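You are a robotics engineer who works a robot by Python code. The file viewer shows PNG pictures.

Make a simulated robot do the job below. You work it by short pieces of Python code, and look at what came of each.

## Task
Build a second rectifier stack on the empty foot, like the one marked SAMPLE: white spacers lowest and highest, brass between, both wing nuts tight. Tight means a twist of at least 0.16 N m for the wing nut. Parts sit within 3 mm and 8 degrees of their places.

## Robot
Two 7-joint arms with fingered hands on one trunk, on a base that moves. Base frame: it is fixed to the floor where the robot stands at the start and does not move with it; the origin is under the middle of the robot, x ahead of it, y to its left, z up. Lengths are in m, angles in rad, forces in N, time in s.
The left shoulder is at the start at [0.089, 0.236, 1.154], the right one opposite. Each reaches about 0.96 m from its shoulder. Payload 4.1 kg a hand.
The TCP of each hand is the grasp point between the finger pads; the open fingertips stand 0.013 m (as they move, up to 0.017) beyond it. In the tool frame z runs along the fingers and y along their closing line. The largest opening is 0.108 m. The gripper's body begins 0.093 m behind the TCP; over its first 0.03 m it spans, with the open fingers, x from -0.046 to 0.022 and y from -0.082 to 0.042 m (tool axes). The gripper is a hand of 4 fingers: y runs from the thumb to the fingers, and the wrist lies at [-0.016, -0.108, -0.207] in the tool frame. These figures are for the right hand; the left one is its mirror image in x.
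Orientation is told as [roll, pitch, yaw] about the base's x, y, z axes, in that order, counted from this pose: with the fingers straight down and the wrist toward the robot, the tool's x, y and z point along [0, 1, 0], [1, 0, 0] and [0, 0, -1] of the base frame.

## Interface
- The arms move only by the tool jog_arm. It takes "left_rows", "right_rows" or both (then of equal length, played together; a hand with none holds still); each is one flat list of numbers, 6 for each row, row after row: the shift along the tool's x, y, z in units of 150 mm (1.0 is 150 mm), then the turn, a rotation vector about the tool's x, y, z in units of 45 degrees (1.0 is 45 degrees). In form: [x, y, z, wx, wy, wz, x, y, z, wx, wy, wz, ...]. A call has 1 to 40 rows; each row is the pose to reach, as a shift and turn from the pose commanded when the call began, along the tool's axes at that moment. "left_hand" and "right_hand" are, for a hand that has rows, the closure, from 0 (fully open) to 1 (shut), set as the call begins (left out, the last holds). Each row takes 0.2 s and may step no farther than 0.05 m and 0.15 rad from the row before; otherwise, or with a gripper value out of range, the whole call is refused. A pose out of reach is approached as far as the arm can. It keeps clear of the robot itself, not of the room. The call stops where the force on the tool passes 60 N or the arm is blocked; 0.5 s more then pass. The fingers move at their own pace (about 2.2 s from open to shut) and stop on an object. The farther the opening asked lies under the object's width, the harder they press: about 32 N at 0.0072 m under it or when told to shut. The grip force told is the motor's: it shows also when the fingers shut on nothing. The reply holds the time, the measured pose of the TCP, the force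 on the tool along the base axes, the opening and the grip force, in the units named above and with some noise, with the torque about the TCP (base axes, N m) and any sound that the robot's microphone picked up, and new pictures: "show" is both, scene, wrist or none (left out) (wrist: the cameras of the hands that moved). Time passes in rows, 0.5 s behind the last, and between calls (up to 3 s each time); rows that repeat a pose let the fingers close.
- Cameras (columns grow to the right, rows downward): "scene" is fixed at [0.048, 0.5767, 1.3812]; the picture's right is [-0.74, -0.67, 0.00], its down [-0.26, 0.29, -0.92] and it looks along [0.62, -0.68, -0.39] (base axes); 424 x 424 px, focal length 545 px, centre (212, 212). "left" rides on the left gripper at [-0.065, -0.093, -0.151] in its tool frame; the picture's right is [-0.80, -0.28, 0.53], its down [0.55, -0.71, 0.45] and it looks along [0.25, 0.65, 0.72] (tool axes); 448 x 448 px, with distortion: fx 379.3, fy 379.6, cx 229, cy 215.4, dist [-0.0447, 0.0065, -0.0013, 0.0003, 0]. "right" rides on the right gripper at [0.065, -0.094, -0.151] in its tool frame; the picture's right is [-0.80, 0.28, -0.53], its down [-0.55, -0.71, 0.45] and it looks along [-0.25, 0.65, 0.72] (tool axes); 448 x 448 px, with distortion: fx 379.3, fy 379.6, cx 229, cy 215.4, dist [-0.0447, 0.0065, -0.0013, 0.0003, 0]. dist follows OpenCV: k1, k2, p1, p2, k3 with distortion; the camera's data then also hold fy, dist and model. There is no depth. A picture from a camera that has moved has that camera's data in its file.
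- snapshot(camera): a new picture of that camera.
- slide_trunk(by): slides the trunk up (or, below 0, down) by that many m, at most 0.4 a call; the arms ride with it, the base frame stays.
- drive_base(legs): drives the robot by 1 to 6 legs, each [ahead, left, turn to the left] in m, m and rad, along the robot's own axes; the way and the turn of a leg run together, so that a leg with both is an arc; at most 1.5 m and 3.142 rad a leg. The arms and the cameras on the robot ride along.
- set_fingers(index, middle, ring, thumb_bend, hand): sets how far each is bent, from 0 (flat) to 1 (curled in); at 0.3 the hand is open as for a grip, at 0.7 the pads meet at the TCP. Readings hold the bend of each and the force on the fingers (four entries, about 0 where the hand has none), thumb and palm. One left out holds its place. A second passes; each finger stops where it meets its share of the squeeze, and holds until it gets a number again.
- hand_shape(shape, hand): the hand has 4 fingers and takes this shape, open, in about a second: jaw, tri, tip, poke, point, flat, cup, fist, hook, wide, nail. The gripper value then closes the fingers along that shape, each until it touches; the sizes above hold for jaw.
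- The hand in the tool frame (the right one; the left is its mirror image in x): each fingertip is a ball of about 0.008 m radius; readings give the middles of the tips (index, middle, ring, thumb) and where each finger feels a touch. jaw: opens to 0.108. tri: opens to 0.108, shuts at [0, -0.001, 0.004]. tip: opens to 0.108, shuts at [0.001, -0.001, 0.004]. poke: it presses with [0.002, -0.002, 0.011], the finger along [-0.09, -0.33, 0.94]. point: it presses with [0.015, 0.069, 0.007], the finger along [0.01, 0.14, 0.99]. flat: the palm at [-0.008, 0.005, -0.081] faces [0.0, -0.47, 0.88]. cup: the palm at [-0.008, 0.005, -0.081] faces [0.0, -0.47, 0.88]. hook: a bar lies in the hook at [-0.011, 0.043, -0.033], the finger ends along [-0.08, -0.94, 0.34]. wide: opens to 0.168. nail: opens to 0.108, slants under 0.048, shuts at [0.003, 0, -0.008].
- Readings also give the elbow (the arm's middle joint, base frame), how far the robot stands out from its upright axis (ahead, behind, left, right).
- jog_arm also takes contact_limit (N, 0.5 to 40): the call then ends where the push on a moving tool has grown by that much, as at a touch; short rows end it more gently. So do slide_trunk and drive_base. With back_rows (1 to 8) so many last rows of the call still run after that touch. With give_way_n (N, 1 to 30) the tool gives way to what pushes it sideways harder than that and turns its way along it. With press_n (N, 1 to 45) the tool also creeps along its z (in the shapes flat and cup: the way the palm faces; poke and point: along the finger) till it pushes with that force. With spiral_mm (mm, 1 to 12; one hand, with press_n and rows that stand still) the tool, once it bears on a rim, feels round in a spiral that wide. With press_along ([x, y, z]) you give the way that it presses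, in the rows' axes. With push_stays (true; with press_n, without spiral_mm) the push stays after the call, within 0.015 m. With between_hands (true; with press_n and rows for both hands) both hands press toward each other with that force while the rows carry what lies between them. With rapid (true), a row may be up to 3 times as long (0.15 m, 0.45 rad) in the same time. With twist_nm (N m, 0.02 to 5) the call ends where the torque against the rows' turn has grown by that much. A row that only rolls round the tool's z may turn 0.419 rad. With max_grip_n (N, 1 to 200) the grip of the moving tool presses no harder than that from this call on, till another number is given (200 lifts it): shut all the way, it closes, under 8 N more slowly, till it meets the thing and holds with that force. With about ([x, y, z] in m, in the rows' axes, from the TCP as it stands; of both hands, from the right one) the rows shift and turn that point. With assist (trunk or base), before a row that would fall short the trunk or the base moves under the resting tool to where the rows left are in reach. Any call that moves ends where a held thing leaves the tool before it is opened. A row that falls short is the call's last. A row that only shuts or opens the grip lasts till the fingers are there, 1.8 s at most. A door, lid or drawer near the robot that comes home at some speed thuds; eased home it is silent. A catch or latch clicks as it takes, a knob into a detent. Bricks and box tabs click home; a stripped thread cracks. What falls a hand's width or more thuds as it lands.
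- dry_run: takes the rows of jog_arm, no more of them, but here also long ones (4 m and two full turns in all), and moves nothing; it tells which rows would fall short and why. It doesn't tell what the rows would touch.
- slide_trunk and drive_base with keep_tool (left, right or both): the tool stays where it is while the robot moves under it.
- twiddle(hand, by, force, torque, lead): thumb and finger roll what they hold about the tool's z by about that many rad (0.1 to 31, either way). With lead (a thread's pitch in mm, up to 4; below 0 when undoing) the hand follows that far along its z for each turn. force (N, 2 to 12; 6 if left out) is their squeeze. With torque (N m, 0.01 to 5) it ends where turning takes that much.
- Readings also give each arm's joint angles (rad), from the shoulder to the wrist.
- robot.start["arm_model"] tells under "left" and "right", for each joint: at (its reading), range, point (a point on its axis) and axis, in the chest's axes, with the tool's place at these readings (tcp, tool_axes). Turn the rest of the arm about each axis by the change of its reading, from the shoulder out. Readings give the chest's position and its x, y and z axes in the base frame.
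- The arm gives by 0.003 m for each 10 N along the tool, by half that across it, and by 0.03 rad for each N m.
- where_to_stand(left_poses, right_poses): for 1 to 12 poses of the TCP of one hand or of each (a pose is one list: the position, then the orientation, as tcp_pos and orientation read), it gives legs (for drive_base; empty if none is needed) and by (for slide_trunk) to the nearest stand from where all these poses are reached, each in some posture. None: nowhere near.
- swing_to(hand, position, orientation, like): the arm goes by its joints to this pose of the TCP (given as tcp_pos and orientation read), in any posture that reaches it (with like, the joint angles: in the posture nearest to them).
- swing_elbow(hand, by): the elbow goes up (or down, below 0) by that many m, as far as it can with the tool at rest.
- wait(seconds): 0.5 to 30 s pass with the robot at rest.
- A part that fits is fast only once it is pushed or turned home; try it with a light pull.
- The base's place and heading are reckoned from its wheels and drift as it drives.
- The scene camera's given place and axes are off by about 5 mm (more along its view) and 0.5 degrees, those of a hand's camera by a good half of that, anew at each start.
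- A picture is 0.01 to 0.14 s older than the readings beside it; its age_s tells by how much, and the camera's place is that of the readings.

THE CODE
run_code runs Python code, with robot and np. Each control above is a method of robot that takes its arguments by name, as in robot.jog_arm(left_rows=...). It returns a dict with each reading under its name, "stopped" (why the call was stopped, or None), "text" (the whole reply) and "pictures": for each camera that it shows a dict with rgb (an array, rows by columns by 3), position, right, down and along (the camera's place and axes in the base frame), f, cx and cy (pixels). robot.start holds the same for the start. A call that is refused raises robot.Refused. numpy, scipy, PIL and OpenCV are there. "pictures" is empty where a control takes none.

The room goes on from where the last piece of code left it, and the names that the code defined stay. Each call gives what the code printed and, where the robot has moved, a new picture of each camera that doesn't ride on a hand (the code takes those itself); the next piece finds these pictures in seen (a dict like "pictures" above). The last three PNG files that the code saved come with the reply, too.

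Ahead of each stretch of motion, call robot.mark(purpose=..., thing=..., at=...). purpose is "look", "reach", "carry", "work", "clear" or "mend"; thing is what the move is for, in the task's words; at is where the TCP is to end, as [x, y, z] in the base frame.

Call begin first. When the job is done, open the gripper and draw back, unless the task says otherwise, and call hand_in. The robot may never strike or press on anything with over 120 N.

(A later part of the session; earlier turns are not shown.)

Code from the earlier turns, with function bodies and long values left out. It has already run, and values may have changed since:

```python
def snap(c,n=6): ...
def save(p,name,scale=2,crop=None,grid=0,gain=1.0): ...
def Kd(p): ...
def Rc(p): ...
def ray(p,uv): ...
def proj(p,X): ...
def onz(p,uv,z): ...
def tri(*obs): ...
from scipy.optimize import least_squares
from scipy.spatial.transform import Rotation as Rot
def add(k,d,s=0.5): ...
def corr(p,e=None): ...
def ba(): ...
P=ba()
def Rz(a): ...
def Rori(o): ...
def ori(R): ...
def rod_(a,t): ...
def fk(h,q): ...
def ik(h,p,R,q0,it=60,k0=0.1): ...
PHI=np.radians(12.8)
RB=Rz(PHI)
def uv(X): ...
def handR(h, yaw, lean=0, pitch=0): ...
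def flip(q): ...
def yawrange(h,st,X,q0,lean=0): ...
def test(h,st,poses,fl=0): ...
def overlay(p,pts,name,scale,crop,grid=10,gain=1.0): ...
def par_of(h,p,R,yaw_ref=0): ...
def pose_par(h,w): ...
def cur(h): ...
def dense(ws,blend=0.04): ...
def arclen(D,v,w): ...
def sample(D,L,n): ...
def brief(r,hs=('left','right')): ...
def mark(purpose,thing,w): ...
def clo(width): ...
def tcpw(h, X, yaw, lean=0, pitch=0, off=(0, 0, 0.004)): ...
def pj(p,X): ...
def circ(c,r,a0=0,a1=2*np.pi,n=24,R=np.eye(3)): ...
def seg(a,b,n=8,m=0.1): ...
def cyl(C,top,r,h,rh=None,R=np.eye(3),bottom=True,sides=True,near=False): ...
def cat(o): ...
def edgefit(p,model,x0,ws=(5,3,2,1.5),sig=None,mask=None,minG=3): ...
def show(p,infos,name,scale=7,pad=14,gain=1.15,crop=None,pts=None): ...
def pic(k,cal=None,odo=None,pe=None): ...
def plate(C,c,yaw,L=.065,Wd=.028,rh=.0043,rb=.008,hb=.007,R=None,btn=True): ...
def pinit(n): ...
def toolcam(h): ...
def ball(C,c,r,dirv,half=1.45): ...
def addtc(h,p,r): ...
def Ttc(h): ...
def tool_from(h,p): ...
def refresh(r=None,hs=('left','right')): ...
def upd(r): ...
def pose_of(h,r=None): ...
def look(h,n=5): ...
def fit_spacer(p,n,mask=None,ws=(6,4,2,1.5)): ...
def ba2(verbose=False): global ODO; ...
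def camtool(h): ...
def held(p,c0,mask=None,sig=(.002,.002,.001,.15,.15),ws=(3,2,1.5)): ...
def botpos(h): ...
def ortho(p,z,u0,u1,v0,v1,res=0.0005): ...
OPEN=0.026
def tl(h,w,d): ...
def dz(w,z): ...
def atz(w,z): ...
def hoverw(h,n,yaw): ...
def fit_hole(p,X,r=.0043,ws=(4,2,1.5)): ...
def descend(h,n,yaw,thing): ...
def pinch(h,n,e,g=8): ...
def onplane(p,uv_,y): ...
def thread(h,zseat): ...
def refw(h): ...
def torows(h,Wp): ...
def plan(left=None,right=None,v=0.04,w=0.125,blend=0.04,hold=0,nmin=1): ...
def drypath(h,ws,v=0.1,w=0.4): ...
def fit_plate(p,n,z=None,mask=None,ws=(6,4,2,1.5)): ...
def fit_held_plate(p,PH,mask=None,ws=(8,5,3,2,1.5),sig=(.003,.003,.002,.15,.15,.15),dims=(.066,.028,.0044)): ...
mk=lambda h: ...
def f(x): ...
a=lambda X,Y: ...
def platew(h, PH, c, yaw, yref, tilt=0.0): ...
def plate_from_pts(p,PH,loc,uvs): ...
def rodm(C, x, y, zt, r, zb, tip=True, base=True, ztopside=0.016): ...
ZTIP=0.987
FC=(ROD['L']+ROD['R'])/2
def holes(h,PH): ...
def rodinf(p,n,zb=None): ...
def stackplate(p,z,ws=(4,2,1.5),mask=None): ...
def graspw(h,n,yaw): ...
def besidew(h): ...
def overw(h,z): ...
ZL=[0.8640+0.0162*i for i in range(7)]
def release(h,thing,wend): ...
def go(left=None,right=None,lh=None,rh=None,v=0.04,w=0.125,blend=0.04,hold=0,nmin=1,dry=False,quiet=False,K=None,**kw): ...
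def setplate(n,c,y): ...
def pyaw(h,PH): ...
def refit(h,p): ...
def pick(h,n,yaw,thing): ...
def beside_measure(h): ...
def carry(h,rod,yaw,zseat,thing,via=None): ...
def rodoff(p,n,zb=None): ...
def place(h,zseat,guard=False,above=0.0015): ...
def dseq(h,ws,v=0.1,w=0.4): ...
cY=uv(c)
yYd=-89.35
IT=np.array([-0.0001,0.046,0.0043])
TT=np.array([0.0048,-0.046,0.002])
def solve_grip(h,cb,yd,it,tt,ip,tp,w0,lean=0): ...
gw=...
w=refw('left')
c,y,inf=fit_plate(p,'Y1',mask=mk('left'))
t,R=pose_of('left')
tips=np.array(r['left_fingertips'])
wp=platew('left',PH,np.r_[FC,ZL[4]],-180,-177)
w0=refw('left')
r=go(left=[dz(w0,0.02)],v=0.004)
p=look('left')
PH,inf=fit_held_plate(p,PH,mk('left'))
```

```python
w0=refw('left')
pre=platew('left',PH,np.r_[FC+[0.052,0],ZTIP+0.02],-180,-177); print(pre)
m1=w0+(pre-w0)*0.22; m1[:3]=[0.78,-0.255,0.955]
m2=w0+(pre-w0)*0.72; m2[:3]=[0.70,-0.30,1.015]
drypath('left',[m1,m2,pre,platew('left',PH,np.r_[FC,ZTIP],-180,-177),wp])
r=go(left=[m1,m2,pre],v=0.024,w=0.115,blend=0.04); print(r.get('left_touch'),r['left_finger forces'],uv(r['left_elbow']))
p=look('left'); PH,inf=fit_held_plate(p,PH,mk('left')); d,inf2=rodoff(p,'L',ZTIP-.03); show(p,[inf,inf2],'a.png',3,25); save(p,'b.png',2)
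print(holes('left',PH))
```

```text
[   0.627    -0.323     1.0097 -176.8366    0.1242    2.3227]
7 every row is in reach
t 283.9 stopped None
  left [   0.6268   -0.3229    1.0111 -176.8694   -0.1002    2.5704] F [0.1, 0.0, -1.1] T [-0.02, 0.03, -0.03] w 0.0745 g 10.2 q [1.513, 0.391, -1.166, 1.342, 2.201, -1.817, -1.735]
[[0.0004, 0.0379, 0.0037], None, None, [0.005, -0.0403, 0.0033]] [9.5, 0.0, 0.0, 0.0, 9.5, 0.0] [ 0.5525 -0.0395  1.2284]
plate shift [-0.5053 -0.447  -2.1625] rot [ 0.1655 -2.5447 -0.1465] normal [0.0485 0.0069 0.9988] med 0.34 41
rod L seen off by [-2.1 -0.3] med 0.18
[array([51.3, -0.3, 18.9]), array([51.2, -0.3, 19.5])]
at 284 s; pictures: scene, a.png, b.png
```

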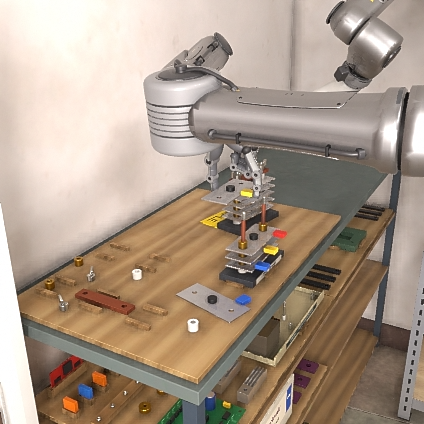

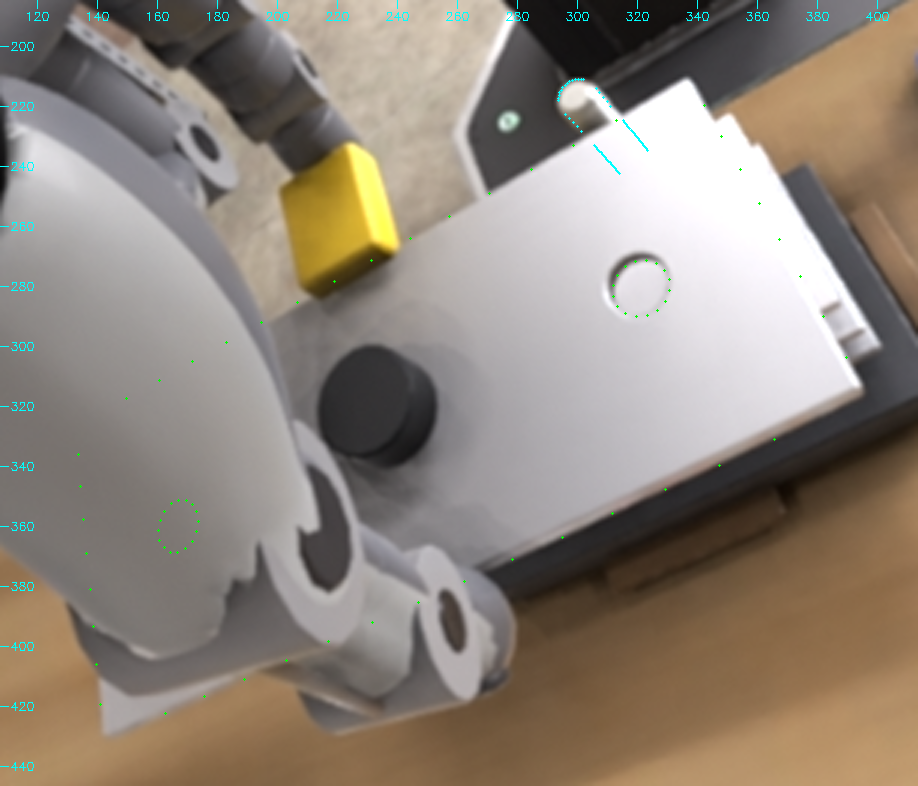

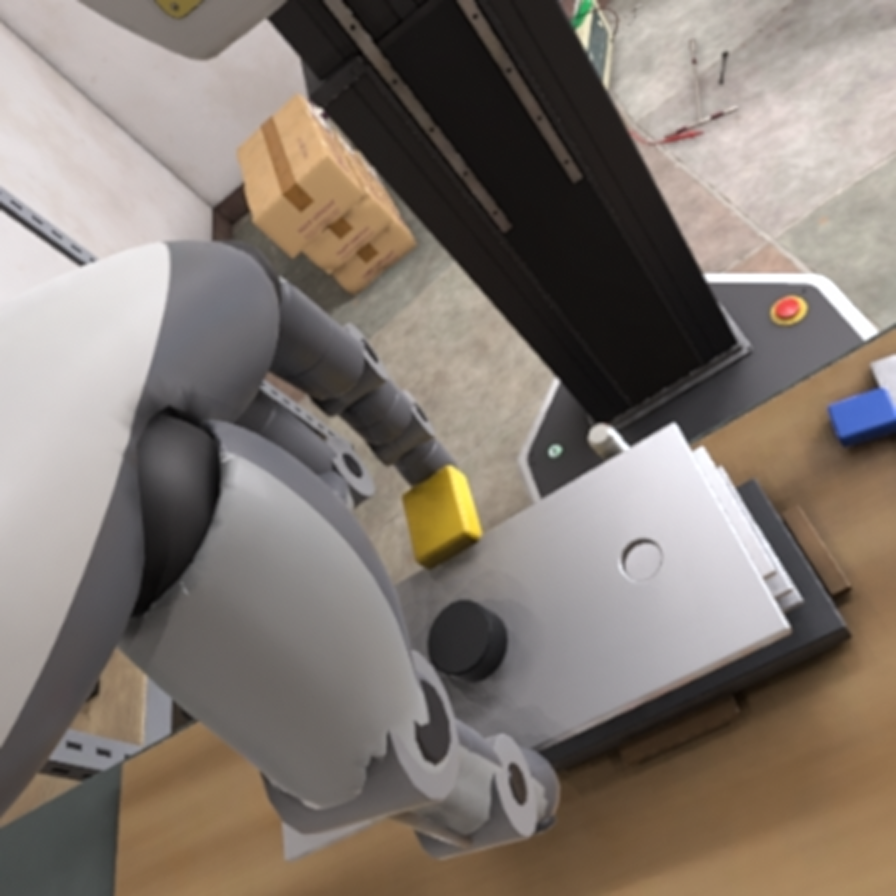

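```python
t,R=p['tool']
PH=dict(c=PH['c']-R.T@np.array([-0.5053,-0.447,-2.1625])*0.85e-3,R=PH['R']@Rot.from_rotvec(-0.85*np.radians([0.1655,-2.5447,-0.1465])).as_matrix())
print(holes('left',PH))
aim=FC+np.array([-0.0016,-0.0002])
w1=platew('left',PH,np.r_[aim,ZTIP+0.0075],-180,-177); print(w1)
r=go(left=[dz(w1,0.008)+[0.010,0,0,0,0,0],w1],v=0.013,blend=0.008)
p=look('left'); t,R=p['tool']
inf=dict(u=pj(p,cat(plate(p['position'],t+R@PH['c'],0,.066,.028,.0044,R=R@PH['R'],btn=False))[0])); inf2=rodinf(p,'L',ZTIP-.03); show(p,[inf,inf2],'a.png',8,crop=(280,240,370,320))
print(holes('left',PH))
```

```text
[array([51.7,  0. , 20.8]), array([51.8,  0. , 21.3])]
[   0.5734   -0.3231    0.9974 -176.8138    0.1278    1.9402]
t 285.8 stopped None
  left [   0.5726   -0.323     0.9961 -176.9561    0.2447    2.1562] F [-0.3, 0.3, -0.7] T [0.02, 0.01, 0.04] w 0.075 g 10.4 q [1.475, 0.45, -1.182, 1.588, 2.208, -1.7, -1.6]
[array([-2.4, -0.1,  6.2]), array([-2.5, -0.1,  6. ])]
at 286 s; pictures: scene, a.png
```

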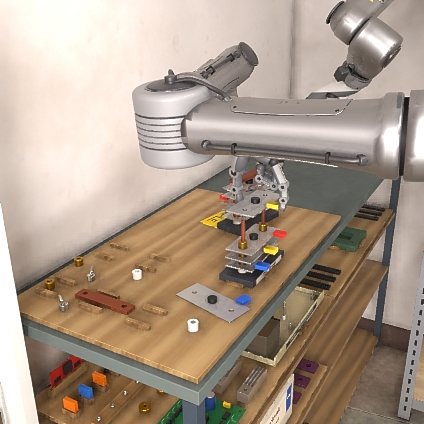

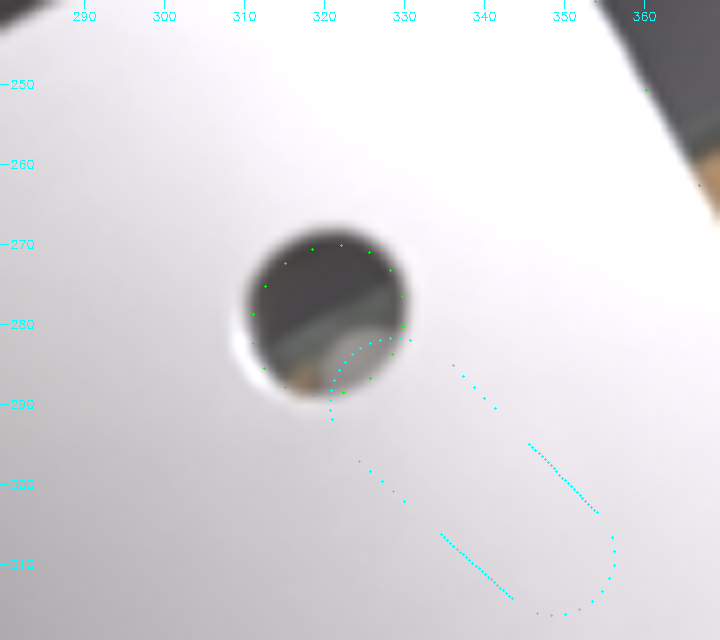

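```python
w=refw('left'); print(w,cur('left'))
w[0]+=0.0008
r=go(left=[dz(w,-0.002),dz(w,-0.022)],v=0.003,blend=0.001,contact_limit=3); print(r.get('left_touch'),r['left_finger forces'])
p=look('left'); t,R=p['tool']
inf=dict(u=pj(p,cat(plate(p['position'],t+R@PH['c'],0,.066,.028,.0044,R=R@PH['R'],btn=False))[0])); inf2=rodinf(p,'L',ZTIP-.03); show(p,[inf,inf2],'a.png',3,25)
print(holes('left',PH))
```

```text
[   0.5732   -0.3231    0.9971 -176.8494    0.157     1.9942] [   0.5726   -0.323     0.9961 -176.9561    0.2447    2.1562]
t 288.3 stopped None
  left [   0.5734   -0.3242    0.9747 -176.8285    0.0867    1.6604] F [-0.8, -0.7, -0.2] T [-0.02, -0.03, 0.03] w 0.0747 g 9.9 q [1.443, 0.44, -1.197, 1.585, 2.164, -1.682, -1.616]
[[-0.0002, 0.0384, 0.0037], None, None, [0.0051, -0.0403, 0.0032]] [9.3, 0.1, 0.0, 0.0, 9.4, 0.0]
[array([ -1.7,  -1.3, -15.2]), array([ -1.5,  -1.3, -15.1])]
at 288 s; pictures: scene, a.png
```

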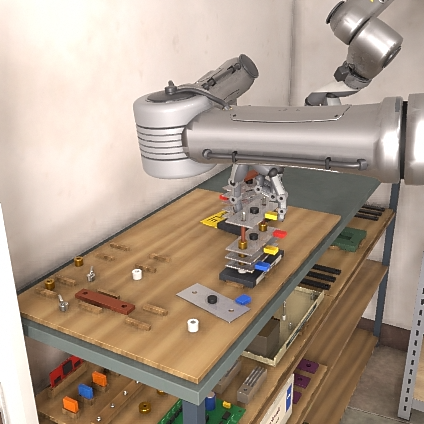

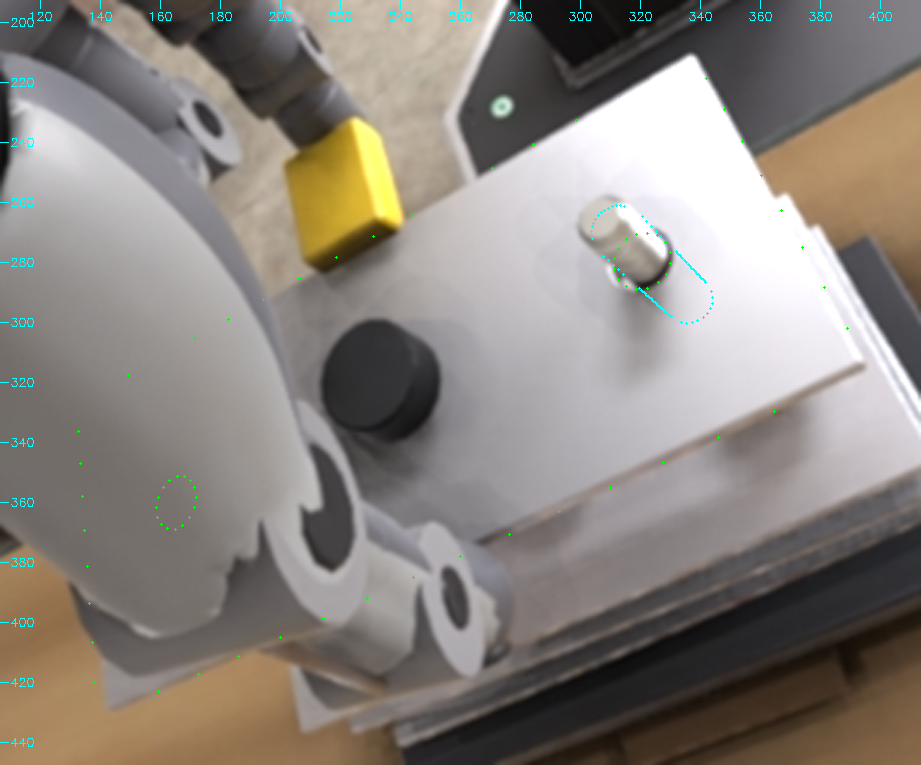

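```python
w=refw('left'); w[1]+=0.0003
zt=platew('left',PH,np.r_[FC,ZL[4]+0.002],-180,-177)[2]
r=go(left=[atz(w,zt)],v=0.005,contact_limit=4); print(r.get('left_touch'),r['left_finger forces']); print(holes('left',PH),(ZL[4]-ZTIP)*1000)
assert abs(cur('left')[2]-zt)<0.004
w0=refw('left'); mark('clear','yellow-tab plate',atz(w0,1.02))
r=go(left=[w0],lh=clo(0.088),hold=1); print(r.get('left_touch'),r['left_finger forces'])
p=look('left'); inf=stackplate(p,ZL[4],mask=mk('left')); show(p,[inf],'a.png',3,25)
```

```text
t 291.0 stopped None
  left [   0.5745   -0.323     0.9356 -176.8052    0.2501    1.8134] F [-0.2, -0.1, 1.6] T [0.0, -0.01, -0.03] w 0.0739 g 9.7 q [1.396, 0.417, -1.239, 1.566, 2.108, -1.653, -1.653]
[[0.0004, 0.0376, 0.0045], None, None, [0.0053, -0.0397, 0.0033]] [9.5, 0.1, 0.1, 0.0, 9.4, 0.0]
[array([ -0.6,  -0. , -54.2]), array([ -0.4,  -0. , -54.4])] -57.20000000000003
t 292.6 stopped None
  left [   0.5745   -0.323     0.9353 -176.8093    0.2542    1.8245] F [0.1, 0.9, 0.2] T [-0.01, 0.01, -0.01] w 0.0885 g 0.0 q [1.396, 0.417, -1.239, 1.566, 2.108, -1.653, -1.653]
None [0.0, 0.1, 0.0, 0.0, 0.0, 0.0]
plate [ 0.5881 -0.3256  0.9322] 0.9676058491945686 0.44954242123343496 42
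at 293 s; pictures: scene, a.png
```

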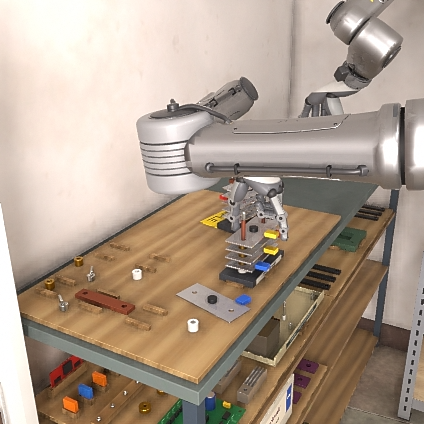

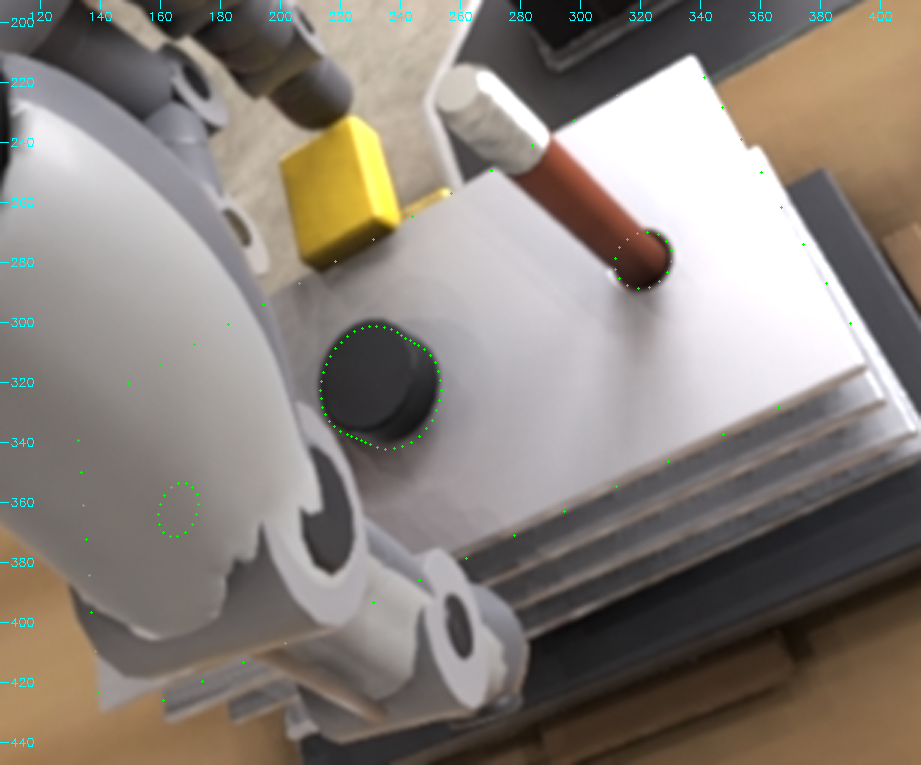

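```python
ZL[4]=0.9315; ZL[5]=0.9485
w0=refw('left'); wu=atz(w0,1.005)
r=go(left=[wu],v=0.035)
hw=hoverw('left','B2',25); print(hw)
pathB2=[np.r_[0.62,-0.28,1.04,-145,4,1],np.r_[0.74,-0.16,1.03,-55,15,0],dz(hw,0.04)+[-0.025,0,0,-12,0,0],hw]
W=dseq('left',pathB2+[graspw('left','B2',25),np.r_[0.85,-0.09,0.96,20,23,0],np.r_[0.59,-0.26,1.01,-25,23,0],np.r_[0.59,-0.28,0.945,-25,23,0],np.r_[0.75,-0.2,1.0,10,23,0],hoverw('left','B1',55),graspw('left','B1',55),np.r_[0.86,-0.17,0.96,45,23,0],np.r_[0.59,-0.35,1.01,-35,23,0]])
```

```text
t 293.9 stopped None
  left [   0.5726   -0.3229    1.0041 -176.8089    0.1921    1.7257] F [-0.5, -0.1, -0.1] T [0.0, 0.01, -0.03] w 0.0885 g 0.0 q [1.491, 0.459, -1.182, 1.593, 2.218, -1.696, -1.597]
[ 0.8711 -0.0621  0.8972 25.     23.      0.    ]
left 25 every row is in reach
at 294 s; pictures: scene
```

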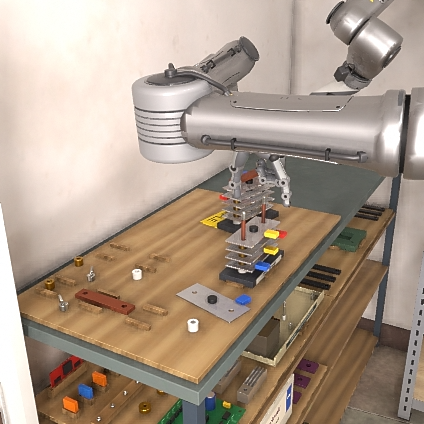

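```python
mark('reach','brass spacer',graspw('left','B2',25))
r=go(left=pathB2,lh=clo(OPEN),v=0.04,w=0.135,blend=0.04)
p=look('left'); P['B2'],inf=fit_spacer(p,'B2'); show(p,[inf],'b.png',6,25); save(p,'a.png',2); print(uv(P['B2']),r['left_fingertips'])
```

```text
t 300.6 stopped None
  left [ 0.8734 -0.063   0.8963 24.7027 23.0045 -0.1246] F [0.2, 0.0, -0.2] T [0.0, 0.02, 0.0] w 0.0281 g 0.0 q [1.21, 0.948, -1.541, 1.576, 0.656, -0.777, 1.953]
B2 moved [ 1.1515 -0.6917] med 0.4 68 / 68
[ 0.8896 -0.0722  0.864 ] [[-0.0007, 0.0207, 0.0043], [0.0094, -0.0044, -0.0511], [0.0271, -0.0075, -0.06], [0.0014, -0.0222, 0.0024]]
at 301 s; pictures: scene, b.png, a.png
```

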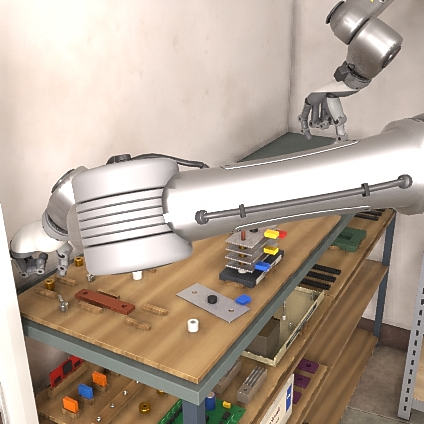

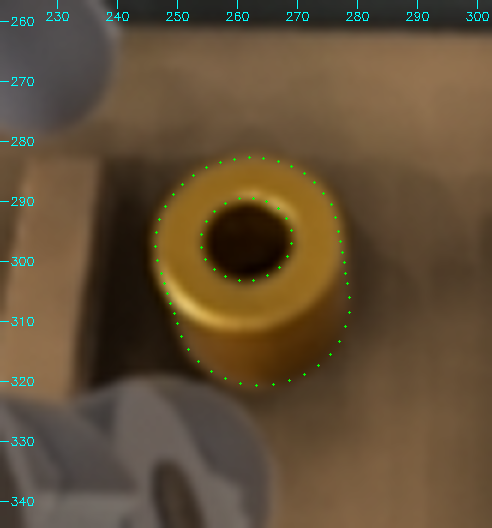

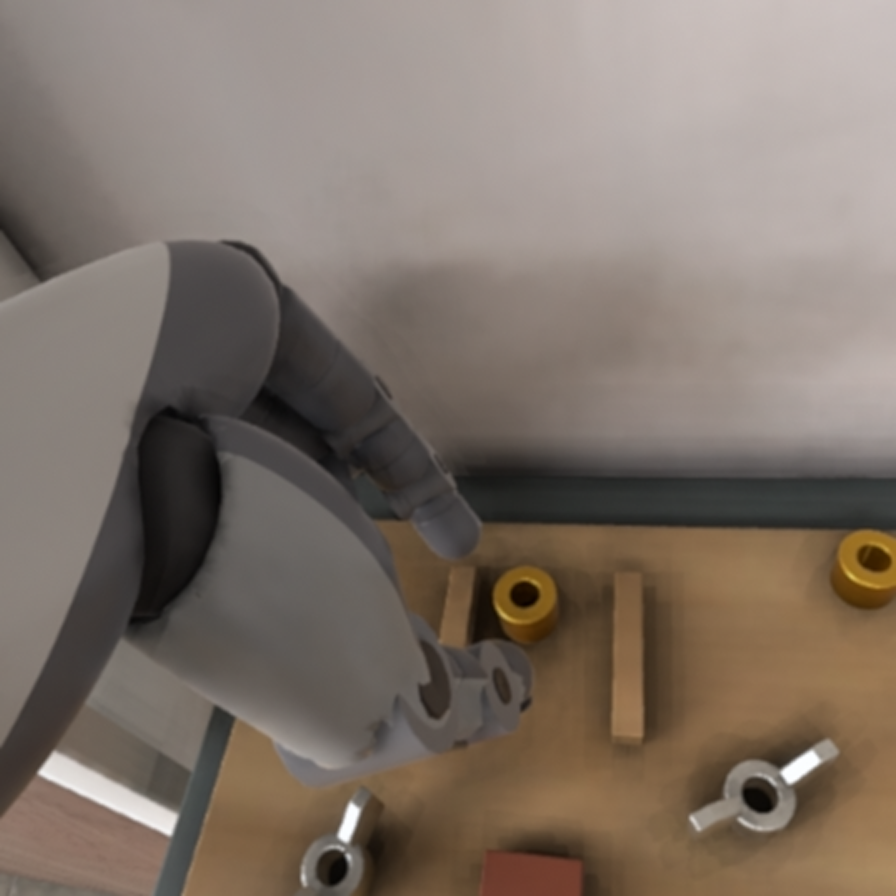

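```python
pW=p
save(pW,'b.png',8,crop=(335,360,430,425),grid=10)
p,inf=pick('left','B2',25,'brass spacer')
```

```text
B2 moved [ 0.3738 -0.1617] med 0.35 53 / 68
pinch err mm [-1.0011  0.0703  1.167 ] F 0.0 None
t 303.4 stopped None
  left [ 0.8915 -0.0687  0.8647 25.1949 22.9961 -0.1478] F [0.5, 0.7, -0.3] T [0.03, -0.04, 0.0] w 0.016 g 6.5 q [1.187, 0.866, -1.559, 1.45, 0.639, -0.728, 1.955]
[5.0, 0.0, 0.0, 0.1, 5.3, 0.1] [[-0.0025, 0.0078, 0.0039], None, None, [0.0007, -0.0102, 0.0026]]
in tool [-0.0014 -0.0009  0.0013] touch y -0.0012 med 0.51 40
at 303 s; pictures: scene, b.png, c.png
```

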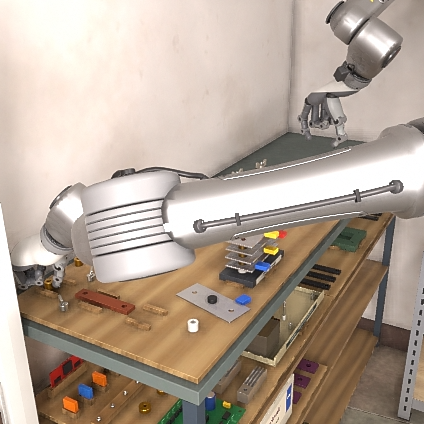

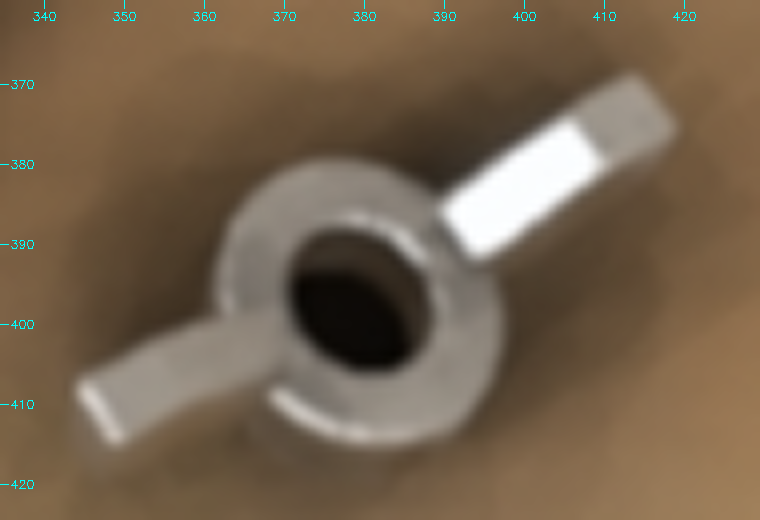

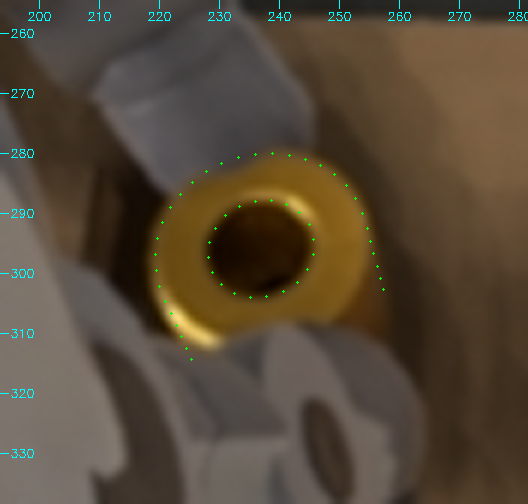

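```python
w0=refw('left'); pW2=p
res=carry('left','L',-25,ZL[4],'brass spacer',via=[dz(w0,0.06)+[-0.008,0,0,0,0,0],np.r_[0.73,-0.17,1.02,-2,23,0]]); print(res)
```

```text
t 306.9 stopped None
  left [  0.593   -0.2564   1.0096 -25.0368  23.1325   0.0668] F [-0.6, 0.1, -0.2] T [0.0, -0.01, 0.0] w 0.0148 g 7.5 q [1.405, 1.1, -1.585, 2.386, 0.719, -0.756, 1.667]
[6.2, 0.1, 0.1, 0.1, 6.3, 0.0] [[-0.0022, 0.0079, 0.0044], None, None, [0.0003, -0.0094, 0.0022]]
held: shift [ 0.6 -0.4 -0. ] tilt [-1.2 -2.4] med 0.16 top [-0.0017 -0.0003  0.0015] touch y -0.0007 -> [-0.0019 -0.0006  0.001 ]
rod L seen off by [-0.1 -1.5] med 0.16
{'ok': np.True_}
at 307 s; pictures: scene, a.png
```

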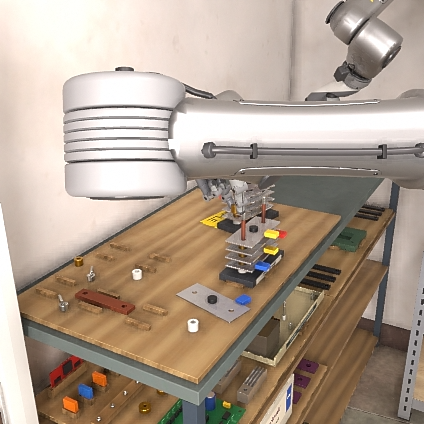

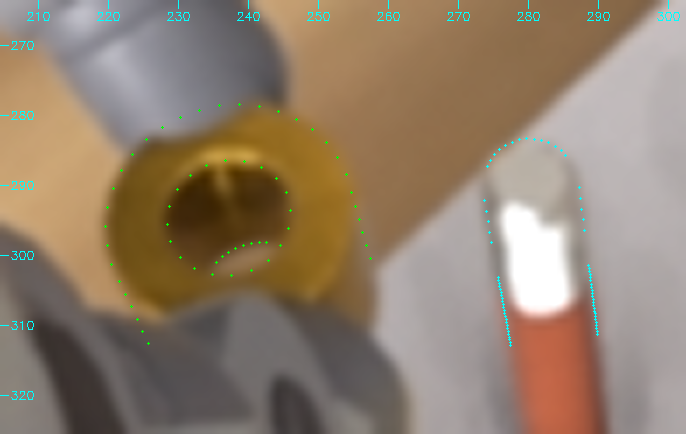

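```python
ok=place('left',ZL[4],above=0.0025)
print(ok,cur('left'))
p=look('left'); save(p,'a.png',2)
```

```text
over: err [0.4 1.2 3.6]
threaded None err [ -0.6   3.2 -17.9] [-0.1, -0.4, -0.6] [6.3, 0.0, 0.1, 0.0, 6.2, 0.0] [[-0.0021, 0.0088, 0.0049], None, None, [0.0004, -0.0082, 0.0028]]
down None err [0.8 0.8 2.2] [-1.2, -0.2, 0.2] [6.0, 0.0, 0.0, 0.0, 7.2, 0.0]
True [  0.5901  -0.2791   0.9479 -25.0657  22.7655   0.2524]
at 312 s; pictures: scene, b.png, a.png
```

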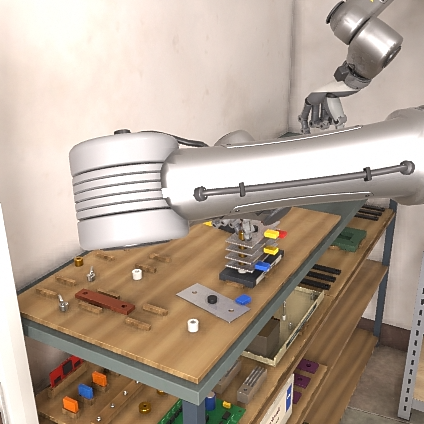

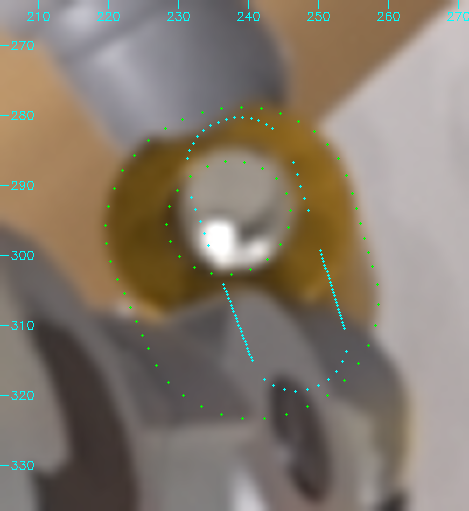

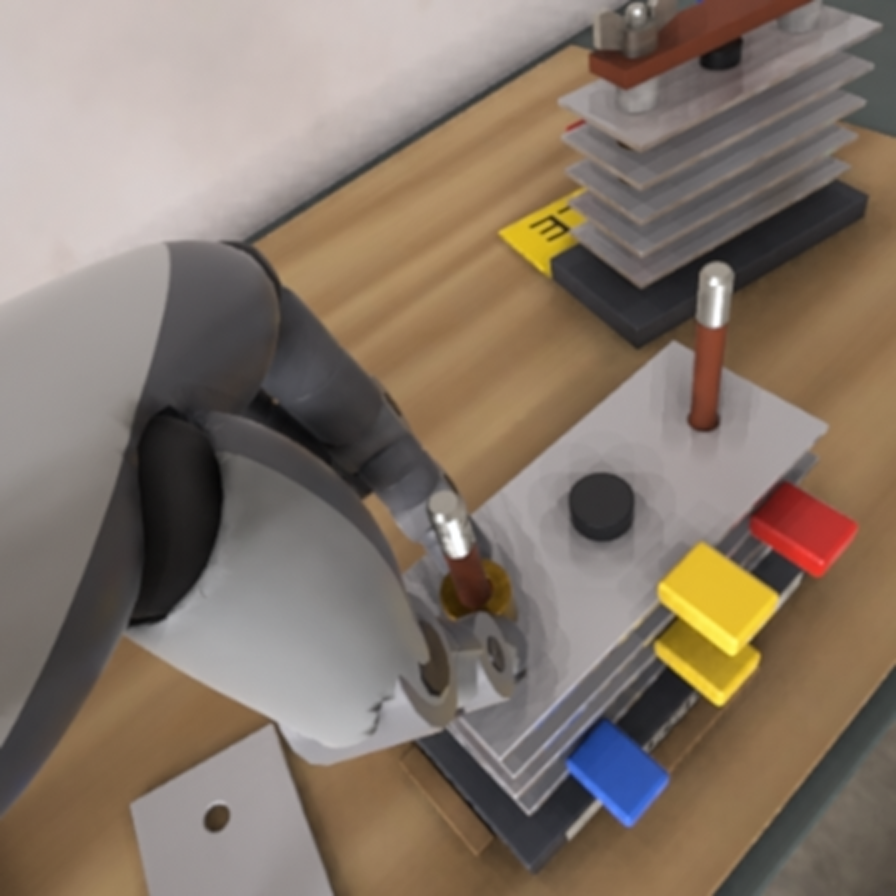

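```python
w0=refw('left'); wu=tl('left',w0,[0,0,-0.04])
hw=hoverw('left','B1',50)
path=[wu,np.r_[0.66,-0.225,1.01,-8,23,0],dz(hw,0.04)+[-0.04,0,0,-8,0,0],hw]
drypath('left',path+[graspw('left','B1',50)])
r=release('left','brass spacer',wu); print(r['left_finger forces'],r.get('left_touch'))
mark('reach','brass spacer',graspw('left','B1',50))
r=go(left=path,v=0.04,blend=0.025)
p=look('left'); P['B1'],inf=fit_spacer(p,'B1'); show(p,[inf],'b.png',6,25); save(p,'a.png',2); print(uv(P['B1']))
```

```text
7 every row is in reach
[0.1, 0.0, 0.1, 0.1, 0.1, 0.0] None
t 316.9 stopped None
  left [ 0.8826 -0.166   0.8965 50.1501 22.7635 -0.2802] F [0.6, 0.4, 0.4] T [0.0, 0.01, 0.02] w 0.0273 g 0.1 q [1.279, 0.632, -1.525, 1.471, 0.651, -1.278, 2.384]
B1 moved [ 0.1607 -1.9531] med 0.32 68 / 68
[ 0.9033 -0.1686  0.864 ]
at 317 s; pictures: scene, b.png, a.png
```

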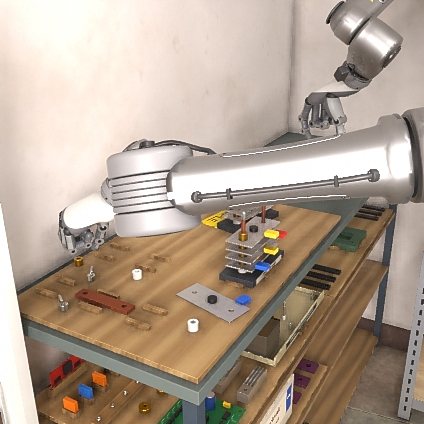

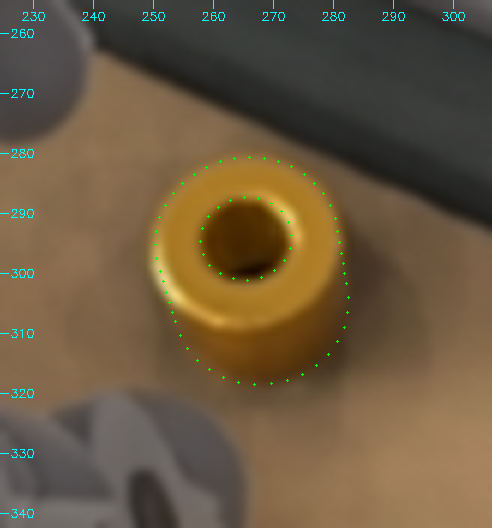

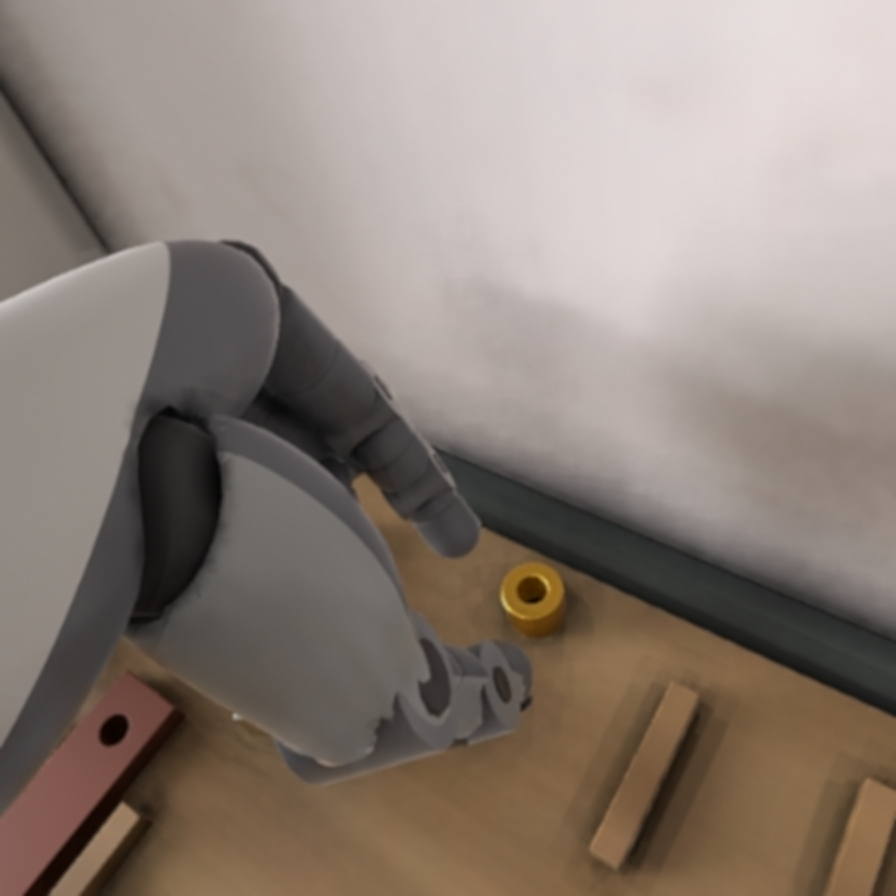

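```python
p,inf=pick('left','B1',50,'brass spacer')
```

```text
B1 moved [0.172  1.0024] med 0.35 54 / 68
pinch err mm [-1.1711 -0.3597 -0.416 ] F 2.3 [None, None, None, [0.0079, -0.0238, 0.0114]]
t 320.9 stopped None
  left [ 0.905  -0.1637  0.8646 49.9428 23.0373  0.137 ] F [0.3, -1.9, 0.7] T [-0.05, 0.02, -0.01] w 0.013 g 5.6 q [1.262, 0.567, -1.56, 1.325, 0.635, -1.187, 2.37]
[7.8, 0.1, 0.0, 0.0, 9.8, 0.1] [[-0.0016, 0.0068, 0.0044], None, None, [0.0011, -0.0114, 0.0047]]
in tool [-0.0016 -0.0018  0.0013] touch y -0.0023 med 0.52 36
at 321 s; pictures: scene, c.png
```

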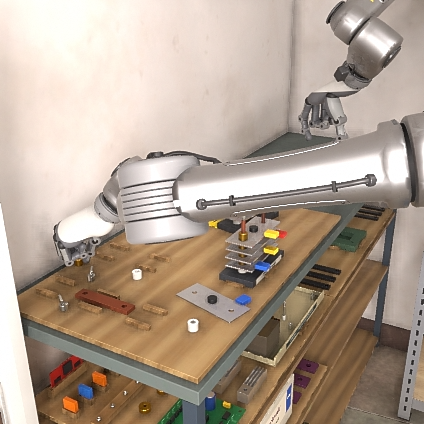

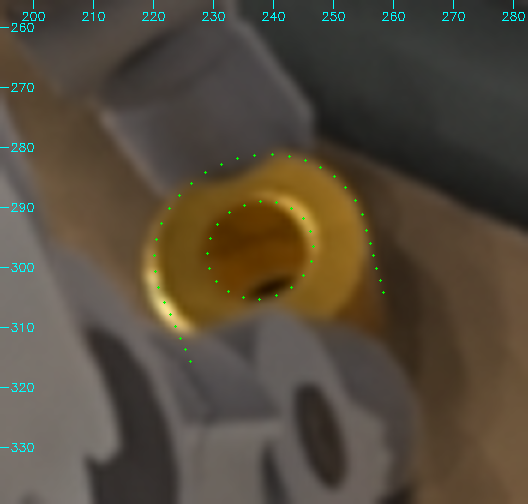

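```python
w0=refw('left')
res=carry('left','R',-35,ZL[4],'brass spacer',via=[dz(w0,0.06)+[-0.008,0,0,0,0,0],np.r_[0.73,-0.26,1.02,3,23,0]]); print(res)
```

```text
t 324.6 stopped None
  left [  0.5971  -0.3458   1.0089 -35.1086  22.8188   0.0704] F [0.5, -0.6, -0.6] T [0.05, -0.03, 0.0] w 0.0135 g 3.4 q [1.473, 0.866, -1.559, 2.238, 0.845, -0.733, 1.541]
[3.5, 0.0, 0.0, 0.1, 3.5, 0.0] [[-0.0005, 0.0072, 0.0039], None, None, [0.0001, -0.01, 0.0036]]
held: shift [-0.3  0.2 -0. ] tilt [-0.2 -2.5] med 0.16 top [-0.0015 -0.0021  0.0013] touch y -0.0014 -> [-0.0014 -0.002   0.0016]
rod R seen off by [-0.2  0.3] med 0.16
{'ok': np.True_}
at 325 s; pictures: scene, a.png
```

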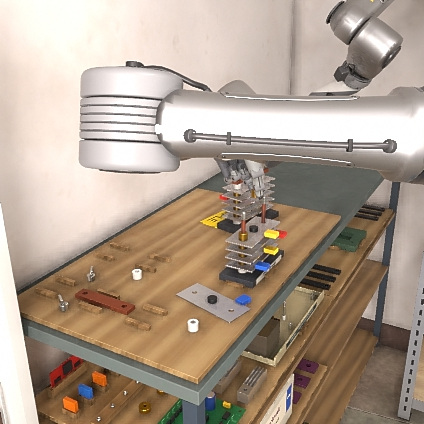

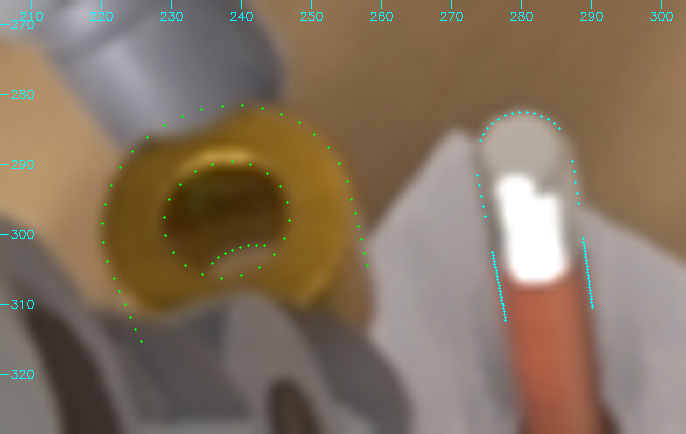

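```python
ok=place('left',ZL[4],above=0.0025)
print(ok,cur('left'))
p=look('left'); save(p,'a.png',2)
```

```text
over: err [-0.2 -1.1  2.5]
threaded None err [  0.4   0.4 -16.4] [0.0, 0.0, -0.9] [2.9, 0.0, 0.0, 0.0, 3.3, 0.0] [[-0.0005, 0.0067, 0.0037], None, None, [0.0003, -0.01, 0.0042]]
down None err [-0.9  1.3  2.3] [0.3, -0.1, -0.2] [3.5, 0.1, 0.0, 0.0, 3.7, 0.0]
True [  0.5894  -0.3687   0.9487 -34.9299  22.7683  -0.0362]
at 330 s; pictures: scene, b.png, a.png
```

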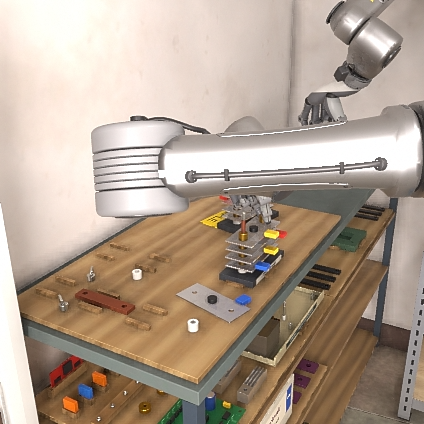

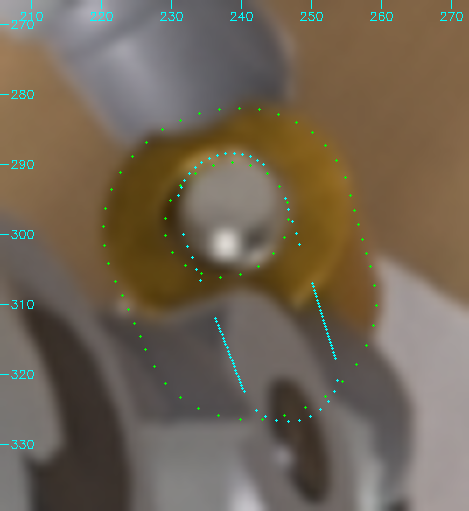

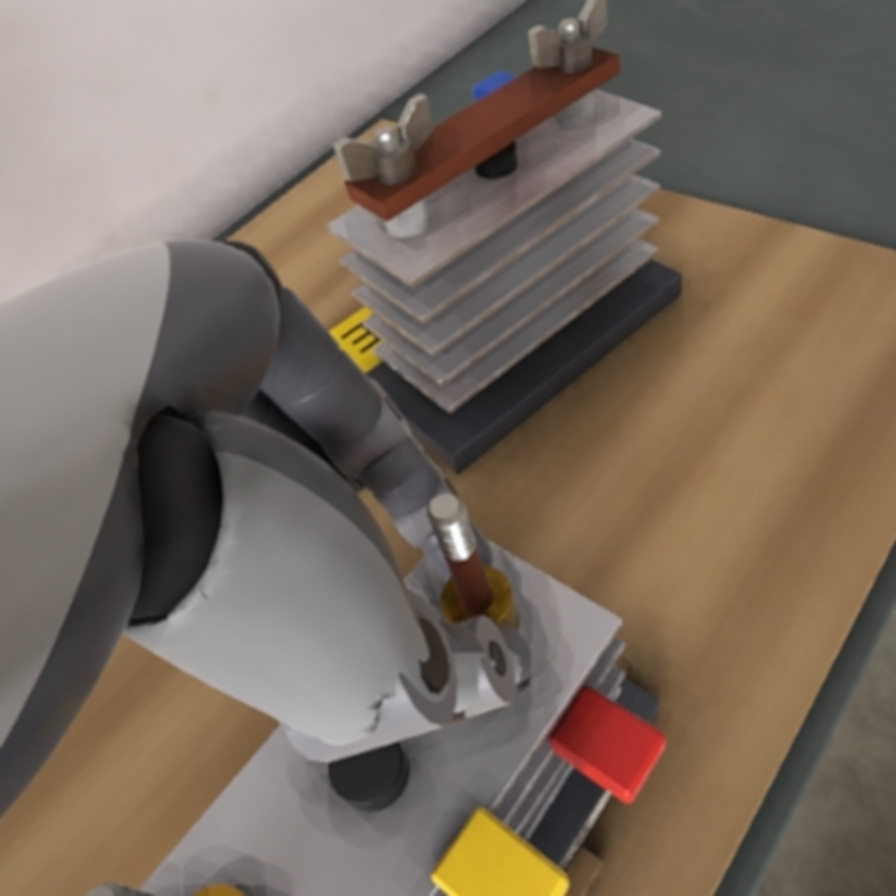

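```python
w0=refw('left'); wu=tl('left',w0,[0,0,-0.07])
c,y=pinit('Bl1'); print(uv(c),np.degrees(y-PHI))
yB=-103.4; cB=uv(c)
gw=tcpw('left',np.r_[cB[:2],0.8605],yB,0,0,(0.0095,0,0)); hw=atz(gw,0.912)+[0,0.004,0,0,0,0]
path=[wu,np.r_[0.60,-0.27,1.035,-55,15,0],np.r_[0.587,-0.17,1.0,-92,3,0],hw]
drypath('left',path+[gw])
r=release('left','brass spacer',wu); print(r['left_finger forces'],r.get('left_touch'))
mark('reach','blue-tab plate',gw)
r=go(left=path,v=0.038,blend=0.025)
r=upd(robot.hand_shape(shape='nail',hand='left')); brief(r,['left'])
p=look('left'); c,y,inf=fit_plate(p,'Bl1',mask=mk('left')); print(uv(c),np.degrees(y-PHI)); show(p,[inf],'b.png',3,25); save(p,'a.png',2)
```

```text
[ 0.5947 -0.1732  0.8527] -103.812979945518
7 every row is in reach
[0.1, 0.0, 0.1, 0.0, 0.1, 0.1] None
t 334.9 stopped None
  left [   0.5872   -0.1672    0.9095 -103.4829    0.0527    0.3094] F [-1.0, 0.0, -1.1] T [-0.02, 0.02, 0.04] w 0.0269 g 0.0 q [1.431, 1.082, -1.62, 2.091, 1.976, -0.674, -0.805]
t 335.8 stopped None
  left [   0.5874   -0.1673    0.9097 -103.4526    0.0319    0.2893] F [-0.7, 0.3, -0.3] T [0.0, 0.0, -0.03] w 0.101 g 0.0 q [1.431, 1.082, -1.62, 2.093, 1.976, -0.674, -0.805]
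Bl1 moved [ 0.3625 -0.1665] -0.3194875871484088 med 0.17408673758801582 80
[ 0.595  -0.1735  0.8527] -104.13246753266641
at 336 s; pictures: scene, b.png, a.png
```

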